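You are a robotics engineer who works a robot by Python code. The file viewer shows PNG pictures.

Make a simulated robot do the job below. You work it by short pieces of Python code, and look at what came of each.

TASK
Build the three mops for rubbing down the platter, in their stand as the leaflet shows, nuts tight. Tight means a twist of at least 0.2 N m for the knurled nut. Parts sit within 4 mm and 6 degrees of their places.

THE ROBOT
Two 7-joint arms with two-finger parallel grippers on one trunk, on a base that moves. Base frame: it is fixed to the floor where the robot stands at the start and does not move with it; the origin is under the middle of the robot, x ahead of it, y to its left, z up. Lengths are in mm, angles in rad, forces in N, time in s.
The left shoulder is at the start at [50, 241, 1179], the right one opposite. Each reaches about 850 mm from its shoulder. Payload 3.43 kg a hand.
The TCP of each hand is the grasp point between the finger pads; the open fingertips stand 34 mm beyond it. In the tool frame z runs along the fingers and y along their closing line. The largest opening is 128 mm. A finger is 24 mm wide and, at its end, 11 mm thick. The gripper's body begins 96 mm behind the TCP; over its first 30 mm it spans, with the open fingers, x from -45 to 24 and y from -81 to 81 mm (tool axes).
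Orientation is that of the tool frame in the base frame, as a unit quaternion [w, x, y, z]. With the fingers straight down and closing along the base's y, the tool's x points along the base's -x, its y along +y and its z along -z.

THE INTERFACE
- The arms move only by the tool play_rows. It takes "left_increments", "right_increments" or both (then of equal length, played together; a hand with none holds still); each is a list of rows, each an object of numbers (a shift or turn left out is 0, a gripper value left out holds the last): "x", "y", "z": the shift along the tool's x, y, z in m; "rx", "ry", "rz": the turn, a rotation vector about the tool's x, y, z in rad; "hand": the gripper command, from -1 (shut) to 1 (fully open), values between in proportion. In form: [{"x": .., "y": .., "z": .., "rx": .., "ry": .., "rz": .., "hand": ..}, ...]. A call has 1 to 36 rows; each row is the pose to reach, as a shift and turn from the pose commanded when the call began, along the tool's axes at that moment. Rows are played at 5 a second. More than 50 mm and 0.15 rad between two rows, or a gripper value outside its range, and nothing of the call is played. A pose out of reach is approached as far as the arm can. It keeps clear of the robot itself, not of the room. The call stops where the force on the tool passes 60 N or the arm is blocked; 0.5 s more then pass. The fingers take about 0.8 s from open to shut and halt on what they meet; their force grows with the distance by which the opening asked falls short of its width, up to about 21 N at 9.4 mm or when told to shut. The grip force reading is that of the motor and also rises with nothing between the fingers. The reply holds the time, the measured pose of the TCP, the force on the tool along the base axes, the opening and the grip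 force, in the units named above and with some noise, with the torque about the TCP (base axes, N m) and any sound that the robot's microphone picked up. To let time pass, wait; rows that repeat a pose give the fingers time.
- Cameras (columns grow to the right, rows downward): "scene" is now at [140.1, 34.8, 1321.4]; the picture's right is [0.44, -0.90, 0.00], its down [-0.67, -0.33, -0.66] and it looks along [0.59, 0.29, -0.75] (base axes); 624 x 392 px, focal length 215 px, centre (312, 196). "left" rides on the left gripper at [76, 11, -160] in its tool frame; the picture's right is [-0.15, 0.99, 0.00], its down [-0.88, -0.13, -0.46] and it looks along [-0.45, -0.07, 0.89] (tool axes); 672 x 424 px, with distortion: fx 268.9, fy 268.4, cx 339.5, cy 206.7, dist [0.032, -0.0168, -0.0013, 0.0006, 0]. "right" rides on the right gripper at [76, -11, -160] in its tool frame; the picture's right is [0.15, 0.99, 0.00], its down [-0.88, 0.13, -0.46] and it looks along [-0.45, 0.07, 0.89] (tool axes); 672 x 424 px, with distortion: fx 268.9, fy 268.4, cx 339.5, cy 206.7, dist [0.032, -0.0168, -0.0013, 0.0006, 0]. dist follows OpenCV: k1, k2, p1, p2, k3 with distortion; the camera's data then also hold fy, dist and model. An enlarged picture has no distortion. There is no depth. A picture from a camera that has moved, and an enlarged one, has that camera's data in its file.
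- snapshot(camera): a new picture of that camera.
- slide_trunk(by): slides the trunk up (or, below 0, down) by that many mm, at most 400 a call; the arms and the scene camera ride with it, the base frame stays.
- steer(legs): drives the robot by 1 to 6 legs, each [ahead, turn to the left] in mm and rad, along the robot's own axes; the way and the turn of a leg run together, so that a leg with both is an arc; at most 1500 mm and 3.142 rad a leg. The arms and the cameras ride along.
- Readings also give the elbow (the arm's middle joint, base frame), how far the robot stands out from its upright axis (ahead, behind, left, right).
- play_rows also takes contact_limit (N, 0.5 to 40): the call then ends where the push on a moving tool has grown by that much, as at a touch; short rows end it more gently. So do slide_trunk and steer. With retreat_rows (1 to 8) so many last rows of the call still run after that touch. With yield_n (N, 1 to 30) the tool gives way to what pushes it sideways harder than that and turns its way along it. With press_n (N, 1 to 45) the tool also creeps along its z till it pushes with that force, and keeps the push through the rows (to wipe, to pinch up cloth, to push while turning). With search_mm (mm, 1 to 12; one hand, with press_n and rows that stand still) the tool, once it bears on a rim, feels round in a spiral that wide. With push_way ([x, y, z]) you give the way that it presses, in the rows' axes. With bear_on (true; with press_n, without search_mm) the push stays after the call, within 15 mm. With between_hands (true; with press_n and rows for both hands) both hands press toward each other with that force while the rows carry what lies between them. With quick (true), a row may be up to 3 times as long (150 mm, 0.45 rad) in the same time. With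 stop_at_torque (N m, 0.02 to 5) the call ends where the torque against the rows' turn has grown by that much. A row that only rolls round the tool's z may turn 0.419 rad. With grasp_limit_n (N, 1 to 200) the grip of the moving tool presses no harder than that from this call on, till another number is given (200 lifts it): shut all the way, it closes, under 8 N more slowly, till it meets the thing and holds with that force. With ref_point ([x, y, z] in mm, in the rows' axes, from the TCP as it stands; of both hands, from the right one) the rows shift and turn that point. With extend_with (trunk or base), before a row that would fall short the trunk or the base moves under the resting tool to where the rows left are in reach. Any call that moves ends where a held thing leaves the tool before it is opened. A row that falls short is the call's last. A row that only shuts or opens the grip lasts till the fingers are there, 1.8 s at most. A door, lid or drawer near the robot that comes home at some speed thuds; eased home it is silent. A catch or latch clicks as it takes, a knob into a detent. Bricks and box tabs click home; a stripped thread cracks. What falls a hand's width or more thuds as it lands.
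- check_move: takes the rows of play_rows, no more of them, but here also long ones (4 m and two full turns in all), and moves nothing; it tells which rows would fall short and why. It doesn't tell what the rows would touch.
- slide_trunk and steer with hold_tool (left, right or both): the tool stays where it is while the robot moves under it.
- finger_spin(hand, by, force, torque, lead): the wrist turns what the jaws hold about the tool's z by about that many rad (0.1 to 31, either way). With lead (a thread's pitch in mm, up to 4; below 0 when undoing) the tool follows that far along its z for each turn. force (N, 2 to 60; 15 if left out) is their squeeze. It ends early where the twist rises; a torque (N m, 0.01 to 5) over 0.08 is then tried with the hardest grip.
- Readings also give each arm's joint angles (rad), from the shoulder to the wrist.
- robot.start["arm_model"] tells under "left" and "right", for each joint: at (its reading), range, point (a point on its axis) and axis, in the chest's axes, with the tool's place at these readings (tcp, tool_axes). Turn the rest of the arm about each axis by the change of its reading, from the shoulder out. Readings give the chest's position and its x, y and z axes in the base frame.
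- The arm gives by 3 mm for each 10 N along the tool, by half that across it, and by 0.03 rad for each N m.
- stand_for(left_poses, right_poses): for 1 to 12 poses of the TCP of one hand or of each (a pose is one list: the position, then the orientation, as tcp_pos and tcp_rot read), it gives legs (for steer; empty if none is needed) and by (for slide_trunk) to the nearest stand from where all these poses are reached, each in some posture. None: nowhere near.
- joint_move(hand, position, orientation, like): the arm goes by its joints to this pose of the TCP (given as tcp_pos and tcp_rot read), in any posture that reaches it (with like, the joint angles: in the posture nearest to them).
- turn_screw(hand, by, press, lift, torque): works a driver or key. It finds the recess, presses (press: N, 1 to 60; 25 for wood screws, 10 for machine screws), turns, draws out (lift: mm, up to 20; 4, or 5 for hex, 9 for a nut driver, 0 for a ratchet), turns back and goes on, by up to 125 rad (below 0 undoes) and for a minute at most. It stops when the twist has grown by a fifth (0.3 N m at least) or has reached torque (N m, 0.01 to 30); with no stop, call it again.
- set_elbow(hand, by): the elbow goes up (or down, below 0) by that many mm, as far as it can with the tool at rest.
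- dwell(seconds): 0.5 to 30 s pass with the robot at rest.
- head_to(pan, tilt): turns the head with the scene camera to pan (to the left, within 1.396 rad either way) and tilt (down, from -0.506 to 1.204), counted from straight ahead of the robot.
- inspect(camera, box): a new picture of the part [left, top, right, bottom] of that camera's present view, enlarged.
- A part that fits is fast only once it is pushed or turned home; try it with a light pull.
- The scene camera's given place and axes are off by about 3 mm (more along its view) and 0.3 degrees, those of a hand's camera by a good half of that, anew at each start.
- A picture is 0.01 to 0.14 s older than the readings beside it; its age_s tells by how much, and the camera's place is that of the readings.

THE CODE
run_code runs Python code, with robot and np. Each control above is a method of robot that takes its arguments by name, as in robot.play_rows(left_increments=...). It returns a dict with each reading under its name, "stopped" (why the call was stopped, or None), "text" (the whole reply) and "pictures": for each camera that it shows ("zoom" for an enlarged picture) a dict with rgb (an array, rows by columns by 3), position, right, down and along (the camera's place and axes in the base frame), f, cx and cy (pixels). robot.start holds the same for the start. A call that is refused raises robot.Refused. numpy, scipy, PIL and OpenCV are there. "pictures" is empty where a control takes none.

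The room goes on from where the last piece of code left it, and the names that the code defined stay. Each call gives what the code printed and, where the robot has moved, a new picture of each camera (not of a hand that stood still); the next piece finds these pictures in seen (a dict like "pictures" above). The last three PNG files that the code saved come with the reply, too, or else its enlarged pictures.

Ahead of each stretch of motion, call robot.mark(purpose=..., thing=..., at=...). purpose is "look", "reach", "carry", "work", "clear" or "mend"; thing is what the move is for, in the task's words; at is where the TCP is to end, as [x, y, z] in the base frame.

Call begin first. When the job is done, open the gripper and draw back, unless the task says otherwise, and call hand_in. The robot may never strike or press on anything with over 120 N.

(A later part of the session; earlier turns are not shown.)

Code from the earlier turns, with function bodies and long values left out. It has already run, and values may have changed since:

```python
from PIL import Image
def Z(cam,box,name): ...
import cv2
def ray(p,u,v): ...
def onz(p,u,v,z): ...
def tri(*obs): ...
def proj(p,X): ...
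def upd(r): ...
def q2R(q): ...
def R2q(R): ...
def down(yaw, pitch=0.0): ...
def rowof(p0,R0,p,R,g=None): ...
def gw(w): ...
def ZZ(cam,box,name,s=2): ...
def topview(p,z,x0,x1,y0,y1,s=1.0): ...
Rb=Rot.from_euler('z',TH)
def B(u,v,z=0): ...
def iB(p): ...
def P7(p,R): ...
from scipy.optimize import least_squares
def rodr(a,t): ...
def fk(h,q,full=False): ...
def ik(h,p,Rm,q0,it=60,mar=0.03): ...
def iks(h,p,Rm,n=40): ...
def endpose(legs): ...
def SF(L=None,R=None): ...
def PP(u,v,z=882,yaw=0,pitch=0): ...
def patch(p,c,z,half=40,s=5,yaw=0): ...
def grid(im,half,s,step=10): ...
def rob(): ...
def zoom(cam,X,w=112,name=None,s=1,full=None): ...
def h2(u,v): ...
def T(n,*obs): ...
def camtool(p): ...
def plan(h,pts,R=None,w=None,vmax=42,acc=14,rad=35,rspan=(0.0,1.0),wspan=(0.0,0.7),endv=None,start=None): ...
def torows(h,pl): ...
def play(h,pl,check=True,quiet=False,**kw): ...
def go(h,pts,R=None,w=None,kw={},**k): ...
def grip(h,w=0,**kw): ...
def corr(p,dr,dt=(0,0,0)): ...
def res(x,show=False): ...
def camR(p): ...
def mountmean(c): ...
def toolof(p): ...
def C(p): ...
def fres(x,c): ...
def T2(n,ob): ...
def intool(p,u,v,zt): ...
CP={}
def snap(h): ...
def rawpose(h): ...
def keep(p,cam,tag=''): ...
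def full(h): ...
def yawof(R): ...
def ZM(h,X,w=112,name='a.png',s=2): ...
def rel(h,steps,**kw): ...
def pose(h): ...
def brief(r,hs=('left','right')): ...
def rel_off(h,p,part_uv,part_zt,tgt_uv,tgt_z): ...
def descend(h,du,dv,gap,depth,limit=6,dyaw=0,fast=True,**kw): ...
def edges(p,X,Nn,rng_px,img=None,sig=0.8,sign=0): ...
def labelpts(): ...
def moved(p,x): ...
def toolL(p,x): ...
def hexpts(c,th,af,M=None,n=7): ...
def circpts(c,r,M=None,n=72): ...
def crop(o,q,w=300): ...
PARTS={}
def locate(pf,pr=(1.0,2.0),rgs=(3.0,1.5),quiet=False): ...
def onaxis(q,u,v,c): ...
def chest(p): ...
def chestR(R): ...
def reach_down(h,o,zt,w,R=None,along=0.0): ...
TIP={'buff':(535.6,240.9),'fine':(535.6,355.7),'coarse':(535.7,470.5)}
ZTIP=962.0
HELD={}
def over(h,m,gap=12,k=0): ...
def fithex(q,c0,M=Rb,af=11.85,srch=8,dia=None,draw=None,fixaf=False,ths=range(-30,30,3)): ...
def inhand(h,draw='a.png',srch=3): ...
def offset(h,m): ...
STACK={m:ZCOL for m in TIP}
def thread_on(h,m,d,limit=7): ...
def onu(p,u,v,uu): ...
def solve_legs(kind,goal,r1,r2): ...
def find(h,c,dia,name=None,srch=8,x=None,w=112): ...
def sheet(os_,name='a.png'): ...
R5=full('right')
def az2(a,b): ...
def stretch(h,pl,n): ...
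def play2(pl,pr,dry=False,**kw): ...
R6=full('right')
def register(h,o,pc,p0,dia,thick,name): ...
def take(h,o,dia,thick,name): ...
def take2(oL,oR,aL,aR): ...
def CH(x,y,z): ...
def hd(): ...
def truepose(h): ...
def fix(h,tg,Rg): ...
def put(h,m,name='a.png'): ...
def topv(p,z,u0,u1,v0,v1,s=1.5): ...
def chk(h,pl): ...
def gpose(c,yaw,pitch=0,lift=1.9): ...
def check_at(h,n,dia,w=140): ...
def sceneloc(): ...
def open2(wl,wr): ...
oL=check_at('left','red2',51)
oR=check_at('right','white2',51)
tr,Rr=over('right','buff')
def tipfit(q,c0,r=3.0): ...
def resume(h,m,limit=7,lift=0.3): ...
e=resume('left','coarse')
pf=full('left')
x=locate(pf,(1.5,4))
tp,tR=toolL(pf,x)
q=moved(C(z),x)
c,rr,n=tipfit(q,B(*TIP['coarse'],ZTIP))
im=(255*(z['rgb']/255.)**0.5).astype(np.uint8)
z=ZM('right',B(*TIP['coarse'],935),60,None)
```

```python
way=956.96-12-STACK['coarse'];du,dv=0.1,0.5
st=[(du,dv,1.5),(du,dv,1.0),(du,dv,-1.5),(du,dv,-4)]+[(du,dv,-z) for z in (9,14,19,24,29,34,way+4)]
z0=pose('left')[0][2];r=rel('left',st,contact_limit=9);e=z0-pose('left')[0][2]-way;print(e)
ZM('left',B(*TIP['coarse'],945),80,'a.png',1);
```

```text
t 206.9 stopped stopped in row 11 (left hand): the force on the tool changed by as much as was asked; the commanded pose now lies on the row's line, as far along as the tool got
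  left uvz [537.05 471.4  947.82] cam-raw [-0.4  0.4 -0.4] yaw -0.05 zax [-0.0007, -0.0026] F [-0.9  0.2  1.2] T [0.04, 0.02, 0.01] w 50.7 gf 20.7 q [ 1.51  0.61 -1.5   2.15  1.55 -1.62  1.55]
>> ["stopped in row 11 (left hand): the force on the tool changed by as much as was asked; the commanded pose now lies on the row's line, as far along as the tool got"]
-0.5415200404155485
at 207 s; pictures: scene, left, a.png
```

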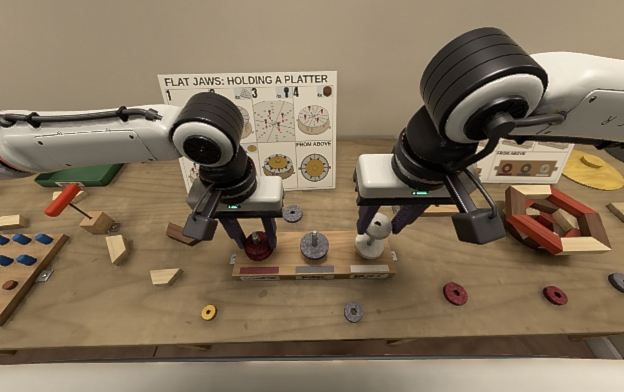

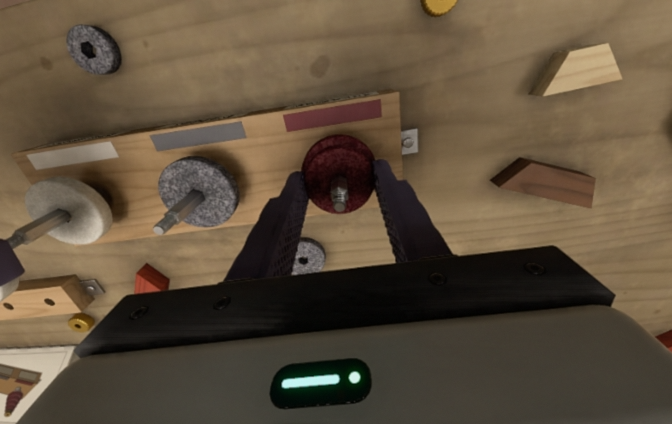

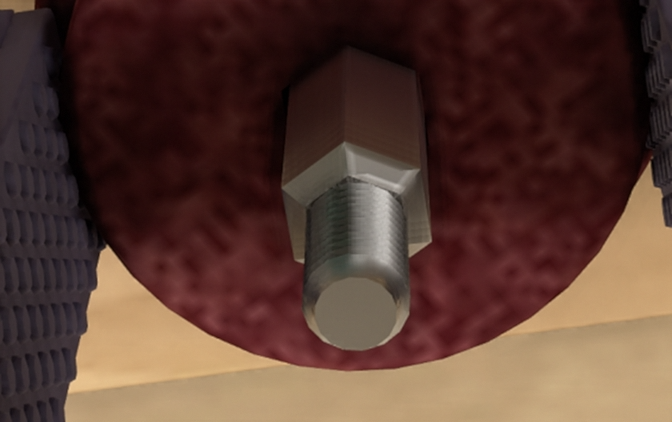

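```python
def tip_in_hole(h,m):
    o=inhand(h,'');pf=full(h);x=locate(pf,(1.5,4),quiet=True);tp,tR=toolL(pf,x);H=HELD[h];pc=tp+tR.apply(H['c'])
    z=ZM(h,pc,60,None);q=moved(C(z),x);best=None
    for c0 in (B(*TIP[m],ZTIP),np.r_[pc[:2],ZTIP]):
        t=tipfit(q,c0)
        if best is None or t[2]>best[2]:best=t
    c,rr,n=best;d=iB(c-pc);print('tip',iB(c),'tip - hole',d,'r %.2f inl %d'%(rr,n))
    im=(255*(z['rgb']/255.)**0.6).astype(np.uint8)
    for u,v in proj(q,circpts(c,rr,None,24)[0]):cv2.circle(im,(int(round(u)),int(round(v))),2,(0,255,0),-1)
    return d,n,rr,pc,im
def put(h,m,name='a.png',limit=8):
    o=inhand(h,'');du,dv,gap,dy=offset(h,m);assert max(abs(du),abs(dv))<5 and abs(dy)<4 and 5<gap<20
    H=HELD[h];D=gap+H['thick']+0.5
    r=rel(h,[(du*f,dv*f,-z,dy*f) for f,z in((0.6,gap*0.25),(1,gap*0.6),(1,gap),(1,gap+5),(1,gap+9.5),(1,D))],contact_limit=6,quiet=True)
    assert r['stopped'] is None
    d,n,rr,pc,im=tip_in_hole(h,m);Image.fromarray(im).save(name)
    assert n>=20 and abs(rr-3)<0.15 and np.hypot(d[0],d[1])<2.2
    way=pc[2]-H['thick']-STACK[m];st=[(d[0],d[1],-0.5),(d[0],d[1],-2.5),(d[0],d[1],-6)];zz=6
    while zz<way+4.5:zz=min(zz+5,way+4.5);st.append((d[0],d[1],-zz))
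    z0=pose(h)[0][2];r=rel(h,st,contact_limit=limit,quiet=True);brief(r,(h,));e=truepose(h);e=(e[0]+e[1].apply(H['c']))[2]-H['thick']-STACK[m];print('bottom above its seat by %.1f'%e)
    z=ZM(h,B(*TIP[m],STACK[m]+20),140,None);zs=ZM('scene',B(*TIP[m],925),80,None)
    Image.fromarray(np.hstack([cv2.resize(a,(504,318)) for a in(im,z['rgb'],zs['rgb'])])).save(name)
    return e
robot.mark(purpose='carry',thing='second-size white disc',at=(tr-[0,0,62]).tolist())
e=put('right','buff','b.png')
```

```text
in hand [-5.51 -0.03 26.19] hex -0.1 af 12.01 inl 42
locate [-0.19  0.19  0.76] mrad [-2.63  1.33 -0.35] inl 156 rms 0.14
part [535.96 243.13 986.66] offset du -0.36 dv -2.23 gap 12.7 dyaw 0.1 tilt [0.003, 0.006]
in hand [-5.52 -0.03 26.19] hex -0.1 af 11.97 inl 42
tip [535.54 241.16 962.  ] tip - hole [0.01 0.17 0.41] r 2.96 inl 37
>> ["stopped in row 11 (right hand): the force on the tool changed by as much as was asked; the commanded pose now lies on the row's line, as far along as the tool got"]
t 211.8 stopped stopped in row 11 (right hand): the force on the tool changed by as much as was asked; the commanded pose now lies on the row's line, as far along as the tool got
  right uvz [527.91 241.   947.91] cam-raw [-1.1  0.8  0.4] yaw -0.05 zax [0.1371, -0.0007] F [ 0.6  0.1 -0.2] T [0.01, -0.04, 0.01] w 50.7 gf 21.0 q [ 1.54  0.71 -1.54  2.32 -1.71  1.59 -1.54]
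bottom above its seat by -0.6
at 212 s; pictures: scene, right, b.png
```

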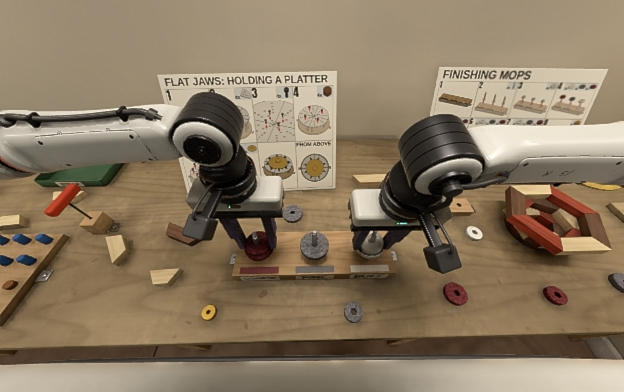

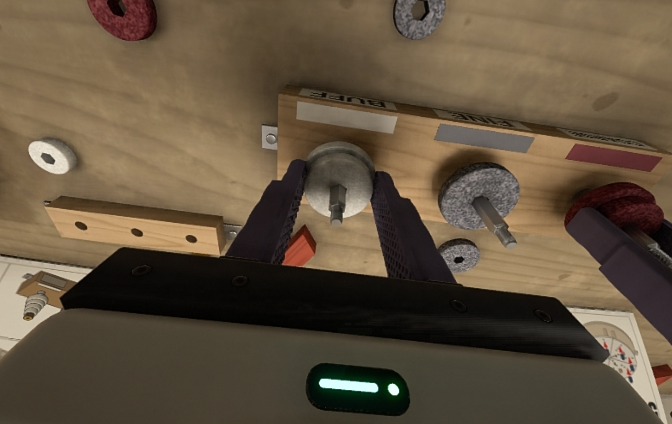

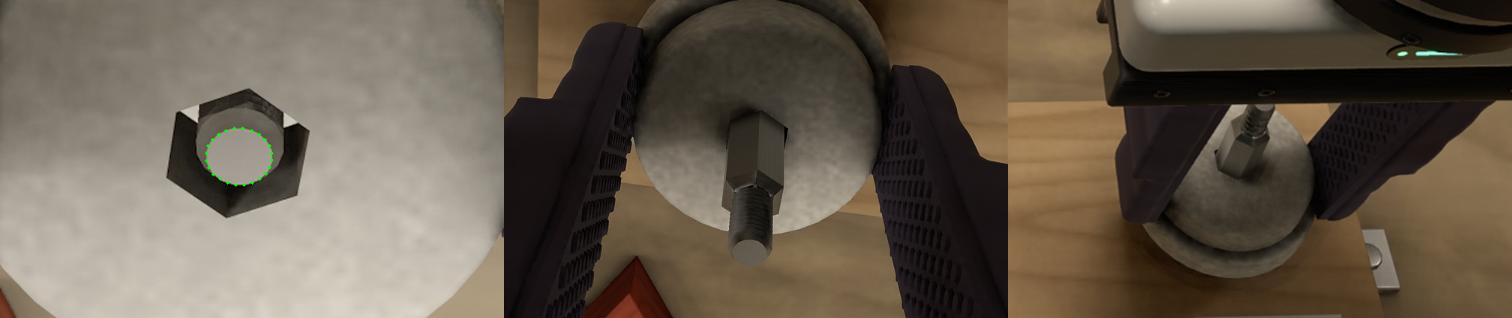

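```python
STACK['coarse']+=12;STACK['buff']+=12
o=find('left',PARTS['grey2']['c'],51,'grey2',x=locate(full('left'),(1.5,4)))
o=find('right',PARTS['red3']['c'],43,'red3',x=locate(full('right'),(1.5,4)))
pL,pR=pose('left')[0],pose('right')[0]
tl,Rl=gpose(PARTS['grey2']['c'],-7.3);tr,Rr=gpose(PARTS['red3']['c'],21.1)
def mk():
    pL,pR=pose('left')[0],pose('right')[0]
    pl=plan('left',[np.r_[pL[:2],1015],np.r_[tl[:2],1005],tl],Rl,w=70,rad=[25,40],rspan=(0.25,0.7),wspan=(0.3,1))
    pr=plan('right',[np.r_[pR[:2],1018],np.r_[tr[:2],1000],tr],Rr,w=63,rad=[25,50],rspan=(0.2,0.7),wspan=(0.3,1))
    return pl,pr
play2(*mk(),dry=True)
robot.mark(purpose='clear',thing='second-size red and white discs',at=B(528,241,1015).tolist())
open2(68,64)
robot.mark(purpose='reach',thing='second-size grey disc and third-size red disc',at=tl.tolist())
r=play2(*mk())
oL=check_at('left','grey2',51);oR=check_at('right','red3',43);sheet([oL,oR],'b.png')
```

```text
locate [ 1.26 -0.81 -0.29] mrad [-0.04 -0.09 -1.04] inl 156 rms 0.10
grey2 left [655.67 409.06 852.  ] hex -7.3 af 11.74 inl 42
locate [0.14 0.38 0.23] mrad [-2.15  1.59  0.38] inl 155 rms 0.17
red3 right [449.78  64.73 852.  ] hex 21.1 af 11.95 inl 31
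12 right hand would fall short: row 9 (row 9: joint 4 at its end (1 is at the shoulder); short by 39.0 mm and 0.0 rad; another posture of the arm reaches the last pose; with extend_with the robot looks for a place from which the rows are in reach)
12 right hand would fall short: row 9 (row 9: joint 4 at its end (1 is at the shoulder); short by 39.0 mm and 0.0 rad; another posture of the arm reaches the last pose; with extend_with the robot looks for a place from which the rows are in reach)
Traceback (most recent call last):
  File "code77", line 16, in <module>
    r=play2(*mk())
  File "code56", line 11, in play2
    if dry or 'every row is in reach' not in t: print(n,t);assert dry;return
                                                                  ^^^
AssertionError
at 213 s; pictures: scene, right, left, 445_zoom.png, 446_zoom.png
```

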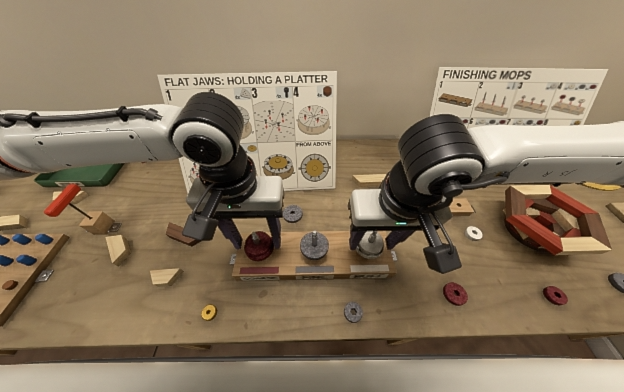

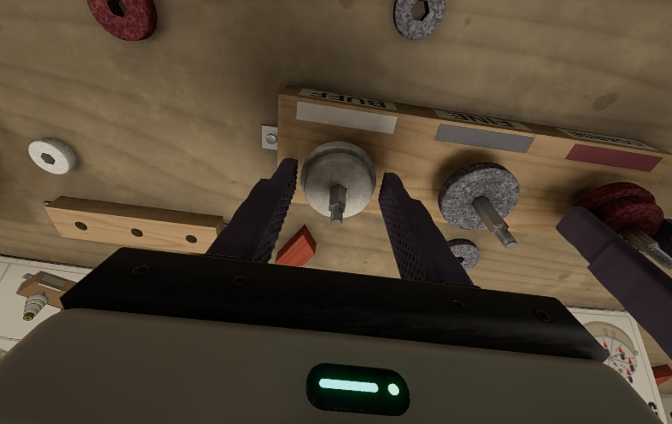

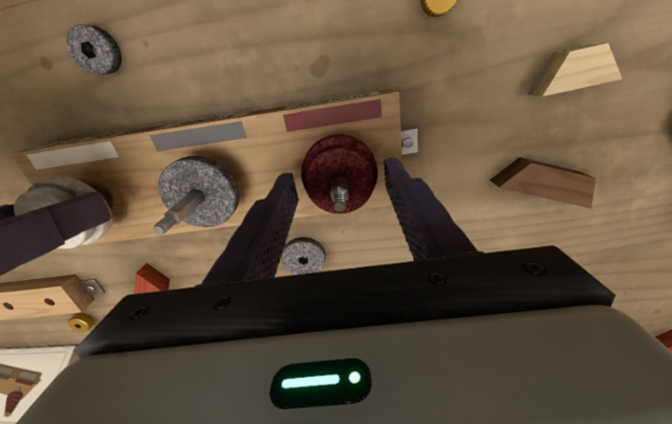

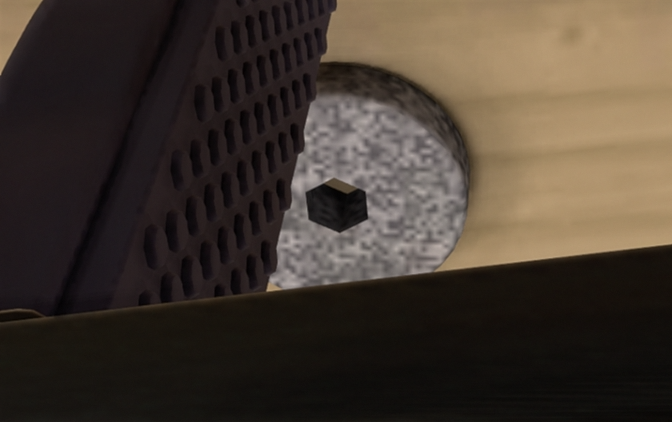

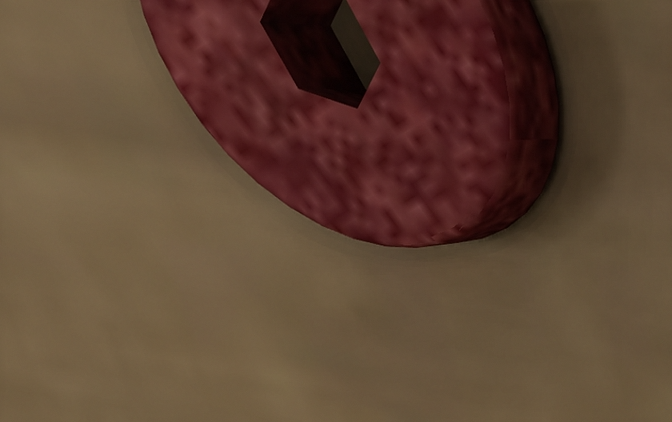

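```python
pL,pR=pose('left')[0],pose('right')[0]
pl=plan('left',[np.r_[pL[:2],1015],np.r_[tl[:2],1005],tl],Rl,w=70,rad=[25,40],rspan=(0.25,0.7),wspan=(0.3,1))
pr=plan('right',[np.r_[pR[:2],1030],CH(360,-255,1060)],down(hd()),rad=25,rspan=(0.3,1))
robot.mark(purpose='reach',thing='second-size grey disc',at=tl.tolist())
r=play2(pl,pr)
oL=check_at('left','grey2',51)
if oL['ok']:
    take('left',oL,51,12,'grey2');pL=pose('left')[0];tl,Rl=over('left','fine')
    robot.mark(purpose='carry',thing='second-size grey disc',at=tl.tolist())
    r=go('left',[np.r_[pL[:2],1030],tl+B(18,8,20),tl],Rl,rad=[45,12],rspan=(0.3,0.85))
    e=put('left','fine')
```

```text
t 215.2 stopped None
  left uvz [657.42 409.46 874.28] cam-raw [-1.4  0.6  2.4] yaw -7.09 zax [-0.0045, -0.0005] F [0.5 0.5 0.8] T [0.0, 0.02, -0.01] w 69.9 gf 0.0 q [ 1.4   0.31 -1.57  1.53  1.41 -1.51  1.11]
  right uvz [ 543.13  114.37 1059.15] cam-raw [ 1.6  0.7 -0.3] yaw -0.80 zax [0.0014, 0.0033] F [ 0.   0.5 -0.5] T [0.0, -0.02, -0.01] w 63.6 gf 0.0 q [ 1.68  1.07 -1.29  2.15 -1.31  1.85 -2.02]
elbows [ 543.57  683.44 1132.  ] [ 395.57 -135.46 1206.7 ]
grey2 left [655.32 409.51 852.  ] hex -7.1 af 11.89 inl 42
  in tool [ 1.27 -0.39 23.46] hex to hand -0.0
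t 216.3 stopped None
  left uvz [657.31 409.27 874.24] cam-raw [-1.3  0.6  2.3] yaw -7.10 zax [-0.0045, -0.0018] F [ 0.4  0.  -0.3] T [0.02, -0.04, 0.01] w 50.5 gf 20.8 q [ 1.4   0.31 -1.57  1.53  1.41 -1.51  1.11]
in hand [ 1.55 -0.09 22.27] hex -0.2 af 11.84 inl 42
t 218.8 stopped None
  left uvz [ 537.16  356.34 1009.42] cam-raw [-0.8 -0.1  0.2] yaw -0.30 zax [-0.0046, 0.0004] F [-0.1 -0.2 -0.3] T [-0.02, -0.03, 0.03] w 50.5 gf 21.2 q [ 1.64  0.21 -1.43  1.87  1.68 -1.7   1.68]
in hand [ 1.6  -0.08 22.27] hex -0.0 af 11.91 inl 42
locate [ 0.13 -0.16 -0.82] mrad [-0.51  0.04 -2.2 ] inl 156 rms 0.09
part [535.19 355.79 986.46] offset du 0.41 dv -0.09 gap 12.5 dyaw 0.4 tilt [-0.001, -0.002]
in hand [ 1.57 -0.08 22.27] hex -0.3 af 11.82 inl 42
tip [535.92 355.9  962.  ] tip - hole [0.68 0.34 0.67] r 2.96 inl 37
>> ["stopped in row 11 (left hand): the force on the tool changed by as much as was asked; the commanded pose now lies on the row's line, as far along as the tool got"]
t 223.2 stopped stopped in row 11 (left hand): the force on the tool changed by as much as was asked; the commanded pose now lies on the row's line, as far along as the tool got
  left uvz [536.98 355.4  946.74] cam-raw [ 0.2  0.1 -0.9] yaw 0.21 zax [-0.002, -0.0023] F [ 0.1 -0.1  1.1] T [-0.02, -0.02, -0.04] w 50.5 gf 21.3 q [ 1.53  0.22 -1.53  1.89  1.54 -1.61  1.68]
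bottom above its seat by 0.5
at 223 s; pictures: scene, right, left, b.png, a.png
```

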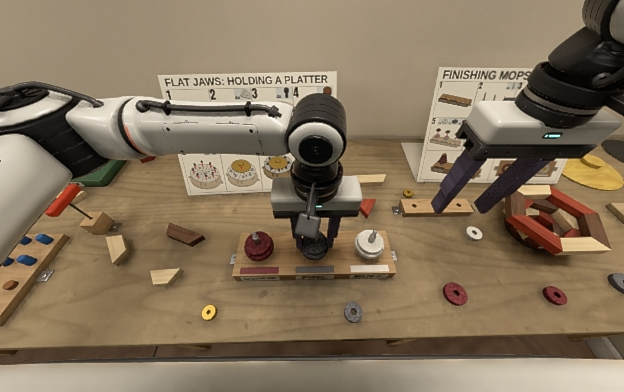

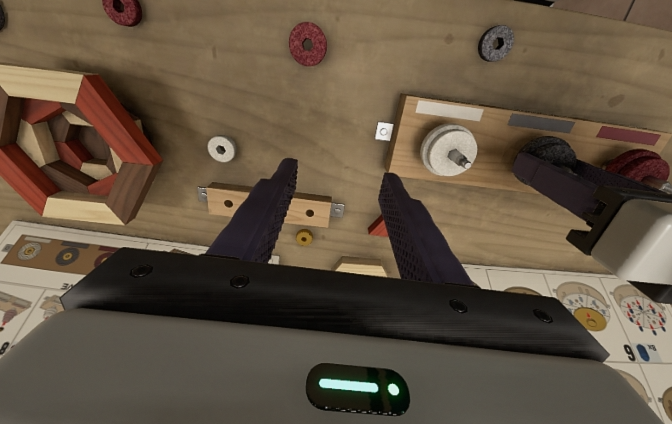

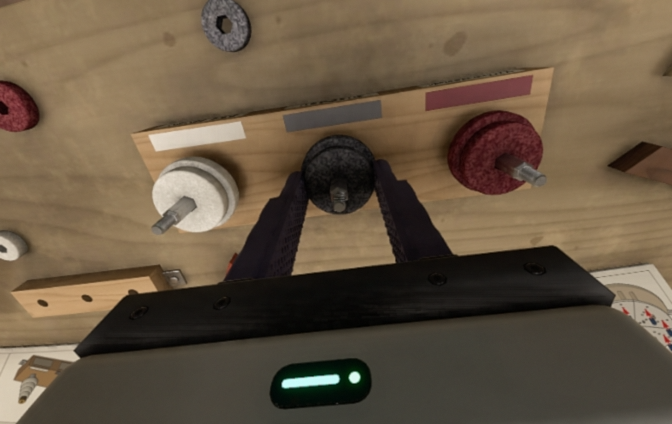

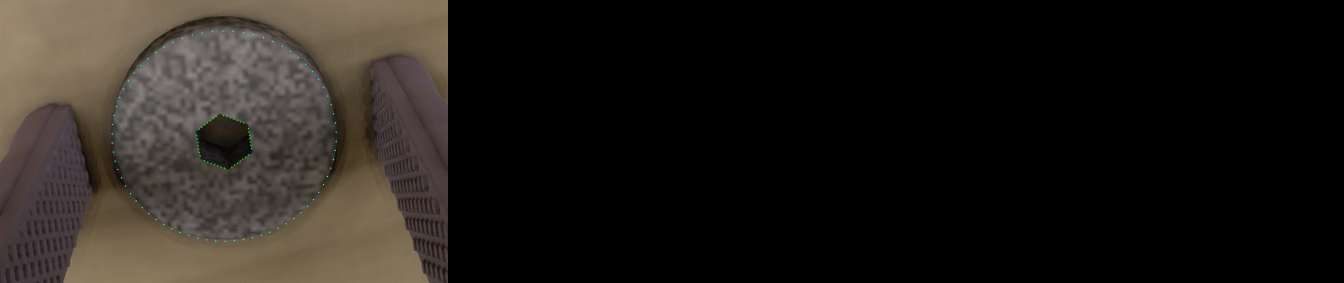

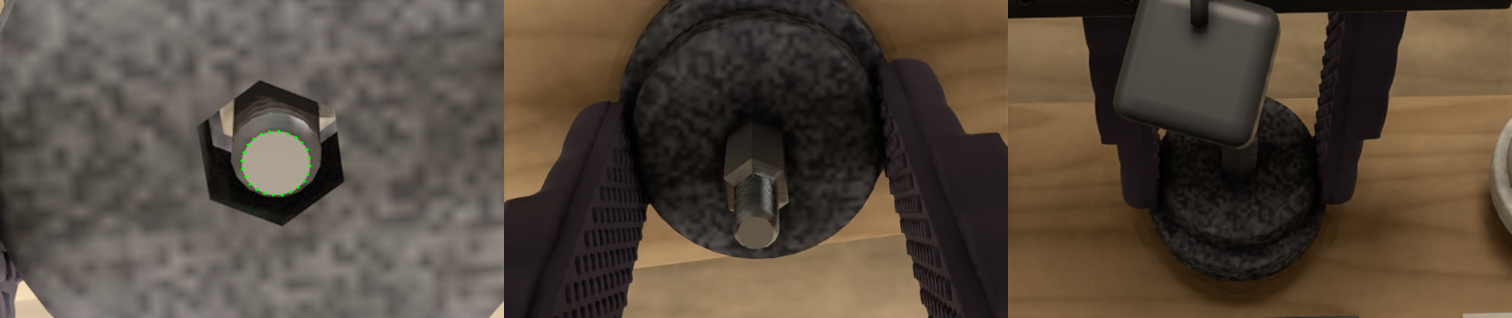

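```python
STACK['fine']+=12
q=PARTS['white3']['q'];Image.fromarray(q['rgb']).resize((1344,848)).save('a.png')
im=topv(C(R5),862,620,900,-1030,-800,3.5);im2=topv(C(R6),852,620,900,-1030,-800,3.5)
for a in(im,im2):cv2.circle(a,(int((-800+936.07)*3.5),int((900-761.5)*3.5)),int(21.5*3.5),(0,255,0),1)
Image.fromarray(np.hstack([im,im2])).save('b.png')
print(iB(onz(C(R5),74.5,79,862)))
```

```text
[ 743.93 -897.23  862.  ]
at 223 s; pictures: a.png, b.png
```

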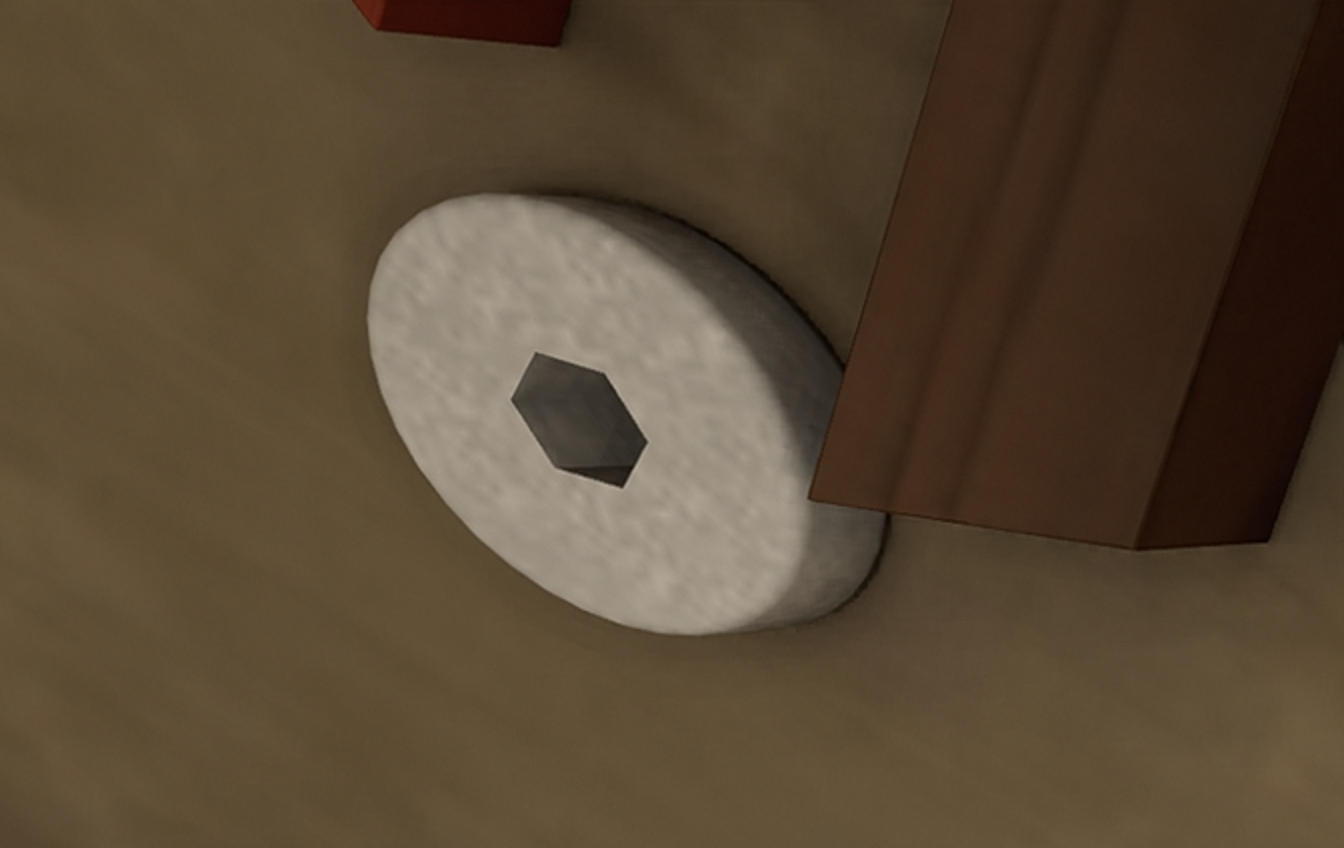

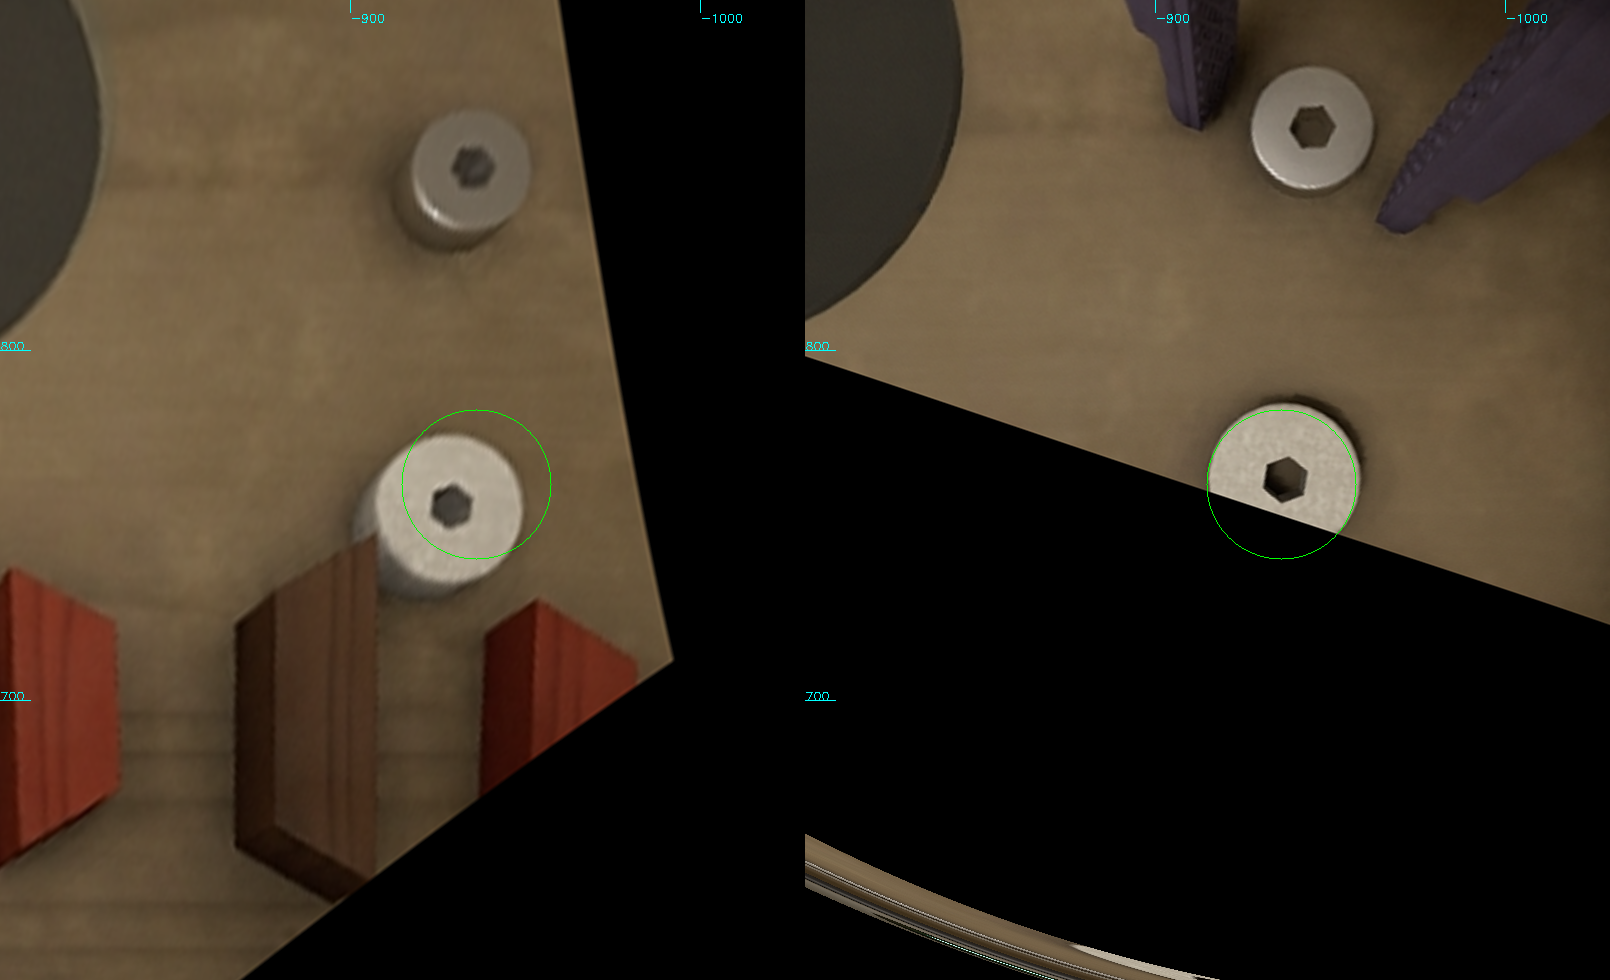

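```python
tg=CH(352,70,1060)
robot.mark(purpose='clear',thing='second-size grey disc',at=tg.tolist())
grip('left',64);p0=pose('left')[0]
r=go('left',[np.r_[p0[:2],1035],tg],down(hd()),rad=25)
legs=solve_legs(1,np.array([166,-475,28.]),75,85);print(legs)
robot.mark(purpose='reach',thing='third-size white and grey discs',at=B(762,-937,876).tolist())
r=upd(robot.steer(legs=legs));print(r['stopped'],rob(),r['stands out']);brief(r)
a=find('right',B(762,-937,852),43,'white3');b=find('left',PARTS['grey3']['c'],43,'grey3');sheet([a,b])
```

```text
t 224.0 stopped None
  left uvz [537.02 355.5  946.67] cam-raw [ 0.2  0.1 -0.9] yaw 0.22 zax [-0.0032, -0.0021] F [-0.1  0.5  0.6] T [-0.01, 0.02, -0.02] w 63.5 gf 0.0 q [ 1.53  0.22 -1.53  1.89  1.54 -1.61  1.68]
t 225.9 stopped None
  left uvz [ 539.4   440.28 1059.8 ] cam-raw [-0.8  0.5 -0.4] yaw -0.99 zax [0.0025, 0.0001] F [-0.1 -0.5  0.1] T [-0.01, -0.02, 0.01] w 63.5 gf 0.0 q [ 1.74  0.47 -1.36  2.01  1.83 -1.76  1.57]
[[-119.77342567759447, 1.596979009034593], [-850.0716097954991, 0.0], [92.93849133593801, -1.0933940157169177]]
None (np.float64(169.40221512242982), np.float64(-472.7230685206868), np.float64(27.966482351853863)) [401.0, 280.0, 426.0, 569.0]
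t 237.3 stopped None
  left uvz [ 442.34 -243.94 1059.51] cam-raw [-1.4 -1.3 -1.2] yaw 28.06 zax [0.0015, 0.0007] F [ 0.5 -0.2 -0.5] T [-0.01, 0.01, 0.0] w 63.5 gf 0.1 q [ 1.74  0.47 -1.36  2.01  1.83 -1.76  1.57]
  right uvz [ 601.41 -528.94 1059.28] cam-raw [ 0.  -0.6  0.2] yaw 27.99 zax [0.0006, 0.0026] F [ 0.2 -0.5 -0.1] T [0.01, 0.0, 0.0] w 63.6 gf 0.0 q [ 1.69  1.07 -1.29  2.15 -1.31  1.85 -2.02]
white3 right [ 754. -945.  852.] hex 9.0 af 11.85 inl 0
grey3 left [ 462.26 -310.26  852.  ] hex 20.7 af 11.75 inl 42
at 237 s; pictures: scene, right, left, a.png
```

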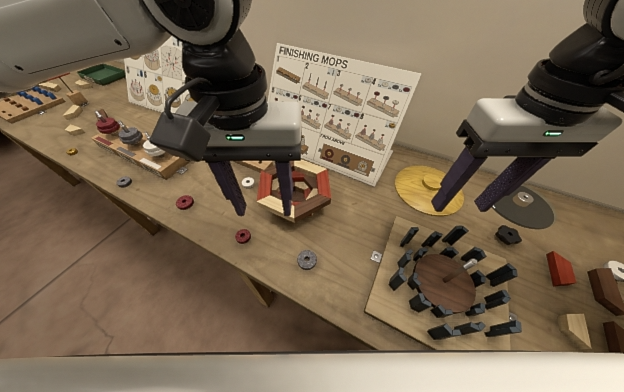

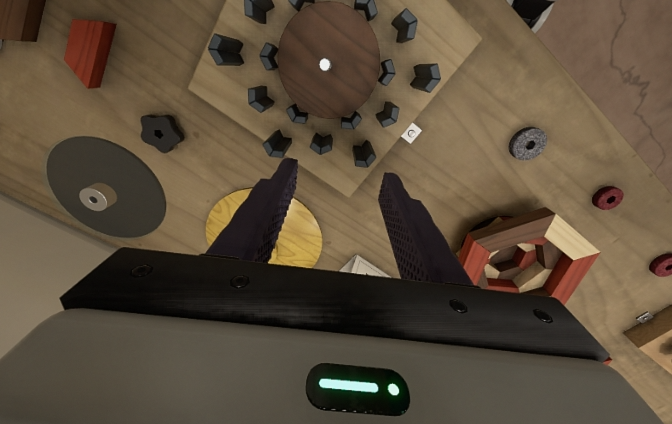

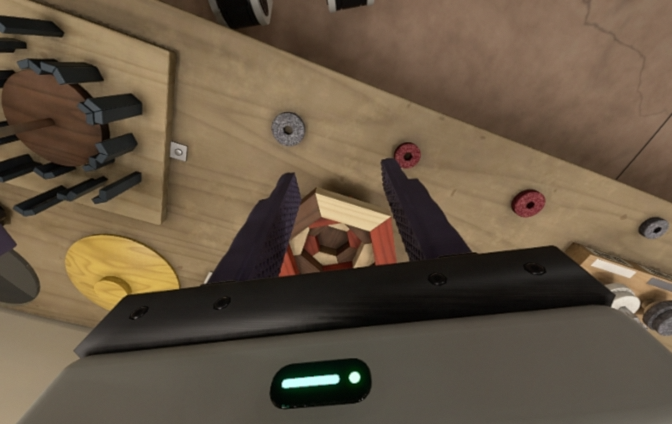

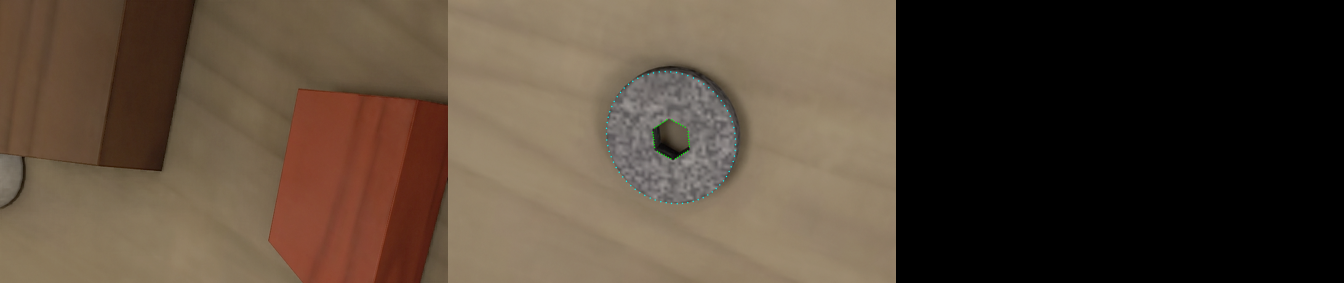

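```python
PARTS['white3']['c']=B(762.3,-936.8,852)
tl,Rl=gpose(b['c'],20.5);tr,Rr=gpose(PARTS['white3']['c'],-20)
pl=plan('left',[np.r_[tl[:2],985],tl],Rl,w=63,rad=40,rspan=(0,0.6))
pr=plan('right',[B(770,-720,1050),np.r_[tr[:2],990],np.r_[tr[:2],920]],Rr,w=60,rad=[70,35],rspan=(0.05,0.8))
r=play2(pl,pr)
oL=check_at('left','grey3',43);oR=find('right',PARTS['white3']['c'],43,'white3',w=200);sheet([oL,oR],'b.png')
```

```text
t 240.8 stopped None
  left uvz [ 461.64 -309.81  875.45] cam-raw [0.1 1.2 0.1] yaw 20.63 zax [0.0003, -0.0007] F [-0.5  0.1 -0.5] T [0.03, -0.02, -0.01] w 63.5 gf 0.1 q [ 1.46  0.27 -1.68  1.94  1.42 -1.48  1.56]
  right uvz [ 763.05 -936.51  919.2 ] cam-raw [ 0.3 -1.8  0.6] yaw -19.79 zax [-0.003, -0.0001] F [-0.4  0.1 -0.2] T [-0.01, -0.02, -0.02] w 59.7 gf 0.1 q [ 1.32  1.67 -1.43  1.25 -1.51  1.48 -2.72]
elbows [ 336.9  -35.7 1142.9] [ 461.16 -938.7  1180.2 ]
grey3 left [ 462.24 -309.45  852.  ] hex 20.5 af 11.82 inl 42
  in tool [-0.44 -0.36 23.5 ] hex to hand -0.1
white3 right [ 763.33 -937.05  852.  ] hex -9.3 af 11.85 inl 42
at 241 s; pictures: scene, right, left, b.png
```

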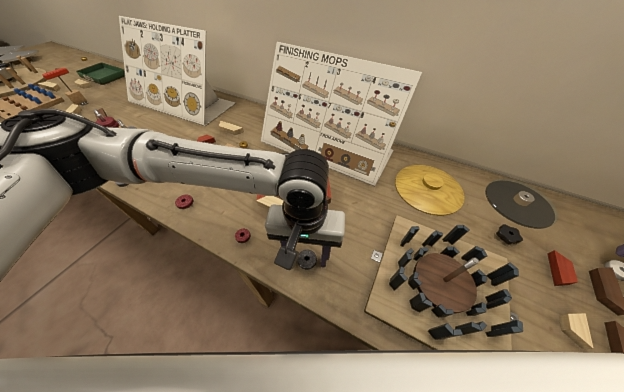

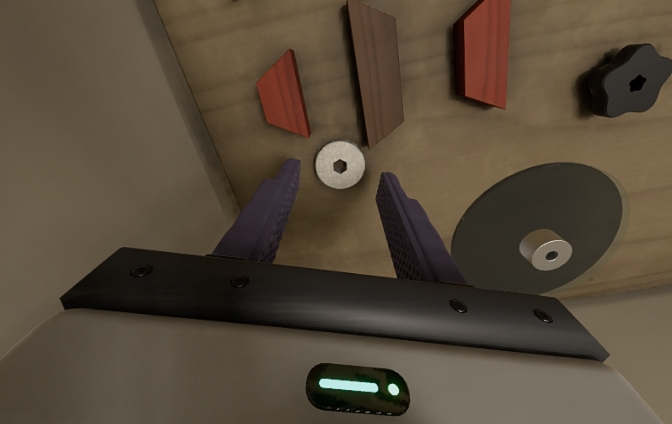

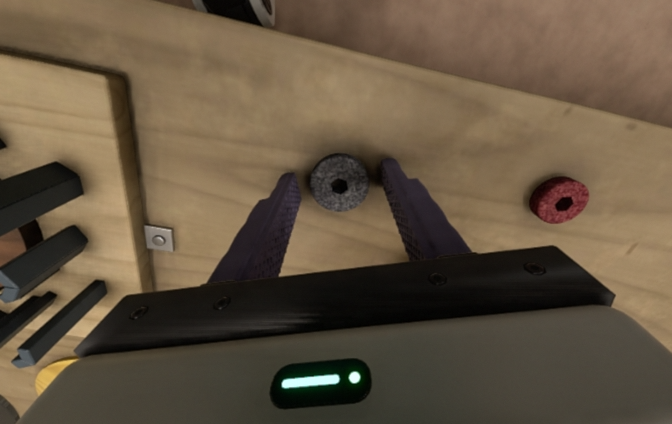

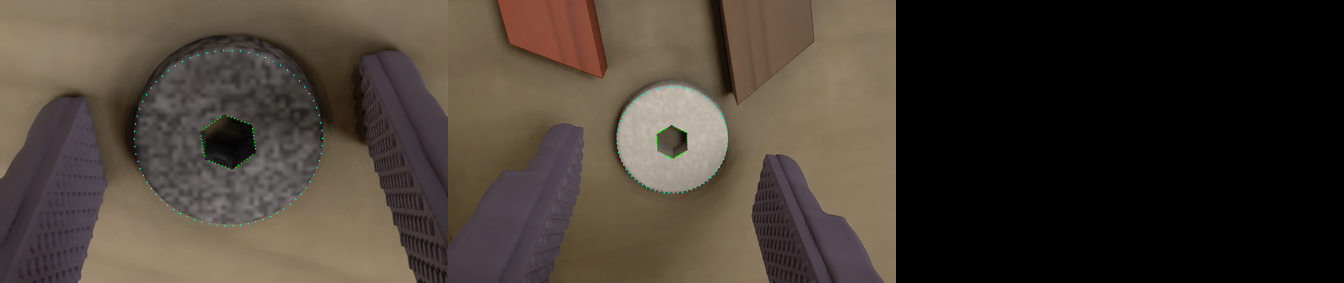

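```python
tp,tR=CP['right'][1];pf=C(full('right'))
cs=[tR.inv().apply(onz(pf,u,v,862)-tp) for u,v in((369.5,148.5),(308,137))];print(cs)
assert min(c[0] for c in cs)>17
r=reach_down('right',oR,876.0,60)
oR=check_at('right','white3',43);oL=check_at('left','grey3',43)
if oR['ok'] and oL['ok']:
    sheet(take2(oL,oR,(43,12,'grey3'),(43,12,'white3')),'b.png')
```

```text
[array([21.73, 21.39, 57.48]), array([ 23.55, -28.55,  57.58])]
t 242.1 stopped None
  right uvz [ 762.64 -936.04  876.25] cam-raw [ 0.8 -1.6  0.1] yaw -19.89 zax [-0.0033, 0.0013] F [ 0.9 -0.7  0.4] T [-0.01, -0.02, -0.02] w 59.7 gf 0.0 q [ 1.25  1.64 -1.5   1.23 -1.46  1.34 -2.73]
white3 right [ 762.77 -937.22  852.  ] hex -9.3 af 11.88 inl 42
  in tool [ 0.03 -0.44 24.29] hex to hand 10.5
grey3 left [ 462.23 -309.46  852.  ] hex 20.5 af 11.81 inl 42
  in tool [-0.5  -0.32 23.81] hex to hand -0.2
t 243.3 stopped None
  left uvz [ 461.58 -309.78  875.75] cam-raw [0.1 1.2 0.1] yaw 20.64 zax [0.0004, -0.001] F [0.1 0.8 0.4] T [0.05, -0.01, 0.0] w 42.5 gf 21.4 q [ 1.46  0.27 -1.68  1.94  1.42 -1.48  1.56]
  right uvz [ 762.56 -935.99  876.31] cam-raw [ 0.8 -1.6  0. ] yaw -19.89 zax [-0.0032, 0.0013] F [0.2 0.7 0.4] T [0.02, 0.05, -0.01] w 42.6 gf 20.8 q [ 1.25  1.64 -1.5   1.23 -1.46  1.34 -2.73]
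in hand [-0.58 -0.1  23.75] hex -0.3 af 11.87 inl 42
in hand [-0.04 -0.16 24.28] hex 10.6 af 11.88 inl 42
at 243 s; pictures: scene, right, left, b.png
```

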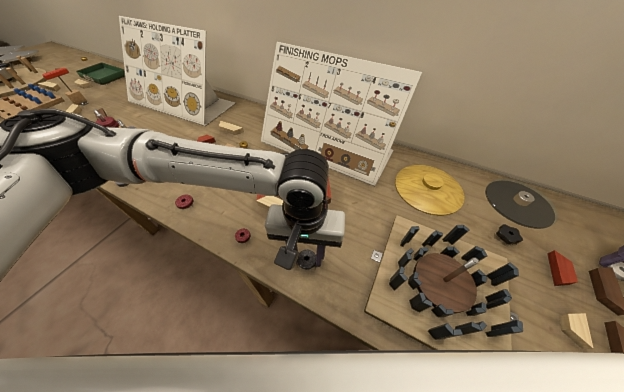

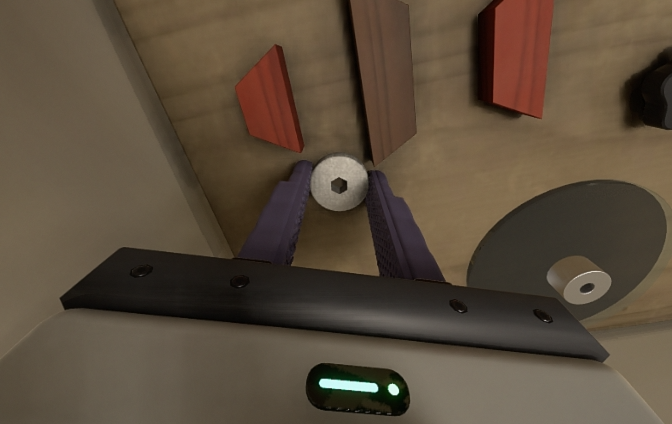

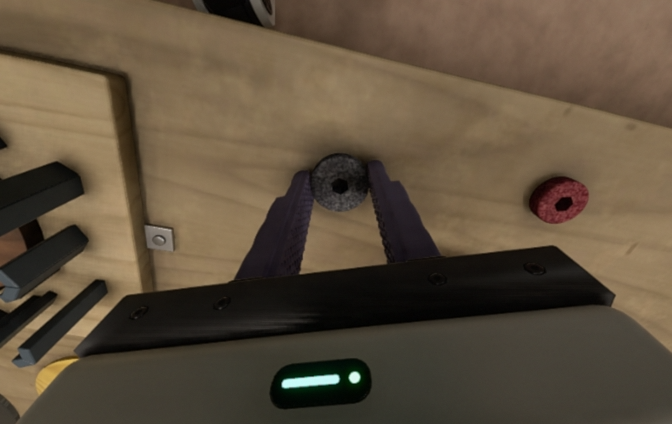

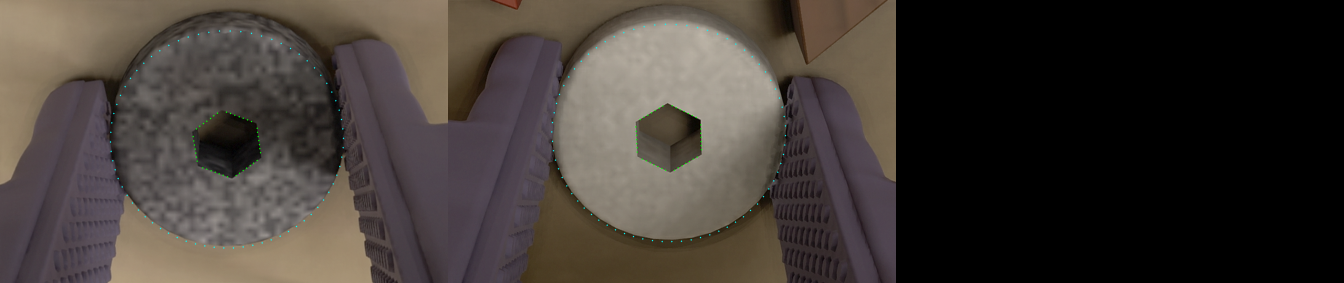

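```python
pL,pR=pose('left')[0],pose('right')[0]
robot.mark(purpose='carry',thing='third-size white and grey discs',at=B(535.6,241,1010).tolist())
pr=plan('right',[np.r_[pR[:2],1000],B(770,-720,1055),CH(415,-195,1055)],down(hd()-10.6),rad=[40,70],rspan=(0.3,0.95))
pl=plan('left',[np.r_[pL[:2],1030],CH(415,110,1055)],down(hd()),rad=35,rspan=(0.4,1))
r=play2(pl,pr)
legs=solve_legs(1,np.array([118,392,0.]),85,50);print(legs)
r=upd(robot.steer(legs=legs));print(r['stopped'],rob(),r['stands out']);brief(r)
a=inhand('left','');b=inhand('right','');sheet([a,b])
```

```text
t 247.6 stopped None
  left uvz [ 483.91 -180.77 1056.27] cam-raw [ 0.5 -0.3  1.5] yaw 27.94 zax [0.0004, 0.0002] F [-0.6 -0.2  0.9] T [-0.02, -0.03, 0.04] w 42.5 gf 21.0 q [ 1.71  0.54 -1.39  1.82  1.75 -1.79  1.31]
  right uvz [ 626.65 -450.   1054.92] cam-raw [-0.3 -0.3 -0.4] yaw 17.08 zax [0.0034, -0.0021] F [-0.4 -0.1  0.5] T [0.02, 0.03, 0.02] w 42.6 gf 21.1 q [ 1.7   0.81 -1.36  1.92 -1.39  1.82 -1.81]
elbows [ 271.65   17.75 1222.7 ] [ 625.13 -741.02 1213.2 ]
[[-97.40132464294699, 1.1458979369758469], [893.7176032259717, 0.0], [81.70025671082921, -1.6340051342165842]]
None (np.float64(115.0298157433248), np.float64(390.2253726887281), np.float64(-0.10844960955647664)) [462.0, 280.0, 446.0, 516.0]
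t 259.2 stopped None
  left uvz [ 531.11  497.83 1055.35] cam-raw [ 0.   0.9 -0.1] yaw -0.15 zax [0.0024, -0.0004] F [-1.   0.   0.5] T [0.0, 0.0, -0.05] w 42.5 gf 21.5 q [ 1.71  0.54 -1.39  1.83  1.75 -1.78  1.31]
  right uvz [ 531.17  194.1  1054.82] cam-raw [ 0.6 -0.9 -0.8] yaw -11.04 zax [0.0012, -0.0042] F [-1.2  0.6  0.2] T [0.02, 0.01, -0.01] w 42.6 gf 21.1 q [ 1.69  0.81 -1.36  1.92 -1.39  1.82 -1.81]
in hand [-0.53 -0.09 23.75] hex -0.4 af 11.96 inl 41
in hand [-0.02 -0.16 24.28] hex 10.6 af 11.92 inl 41
at 259 s; pictures: scene, right, left, a.png
```

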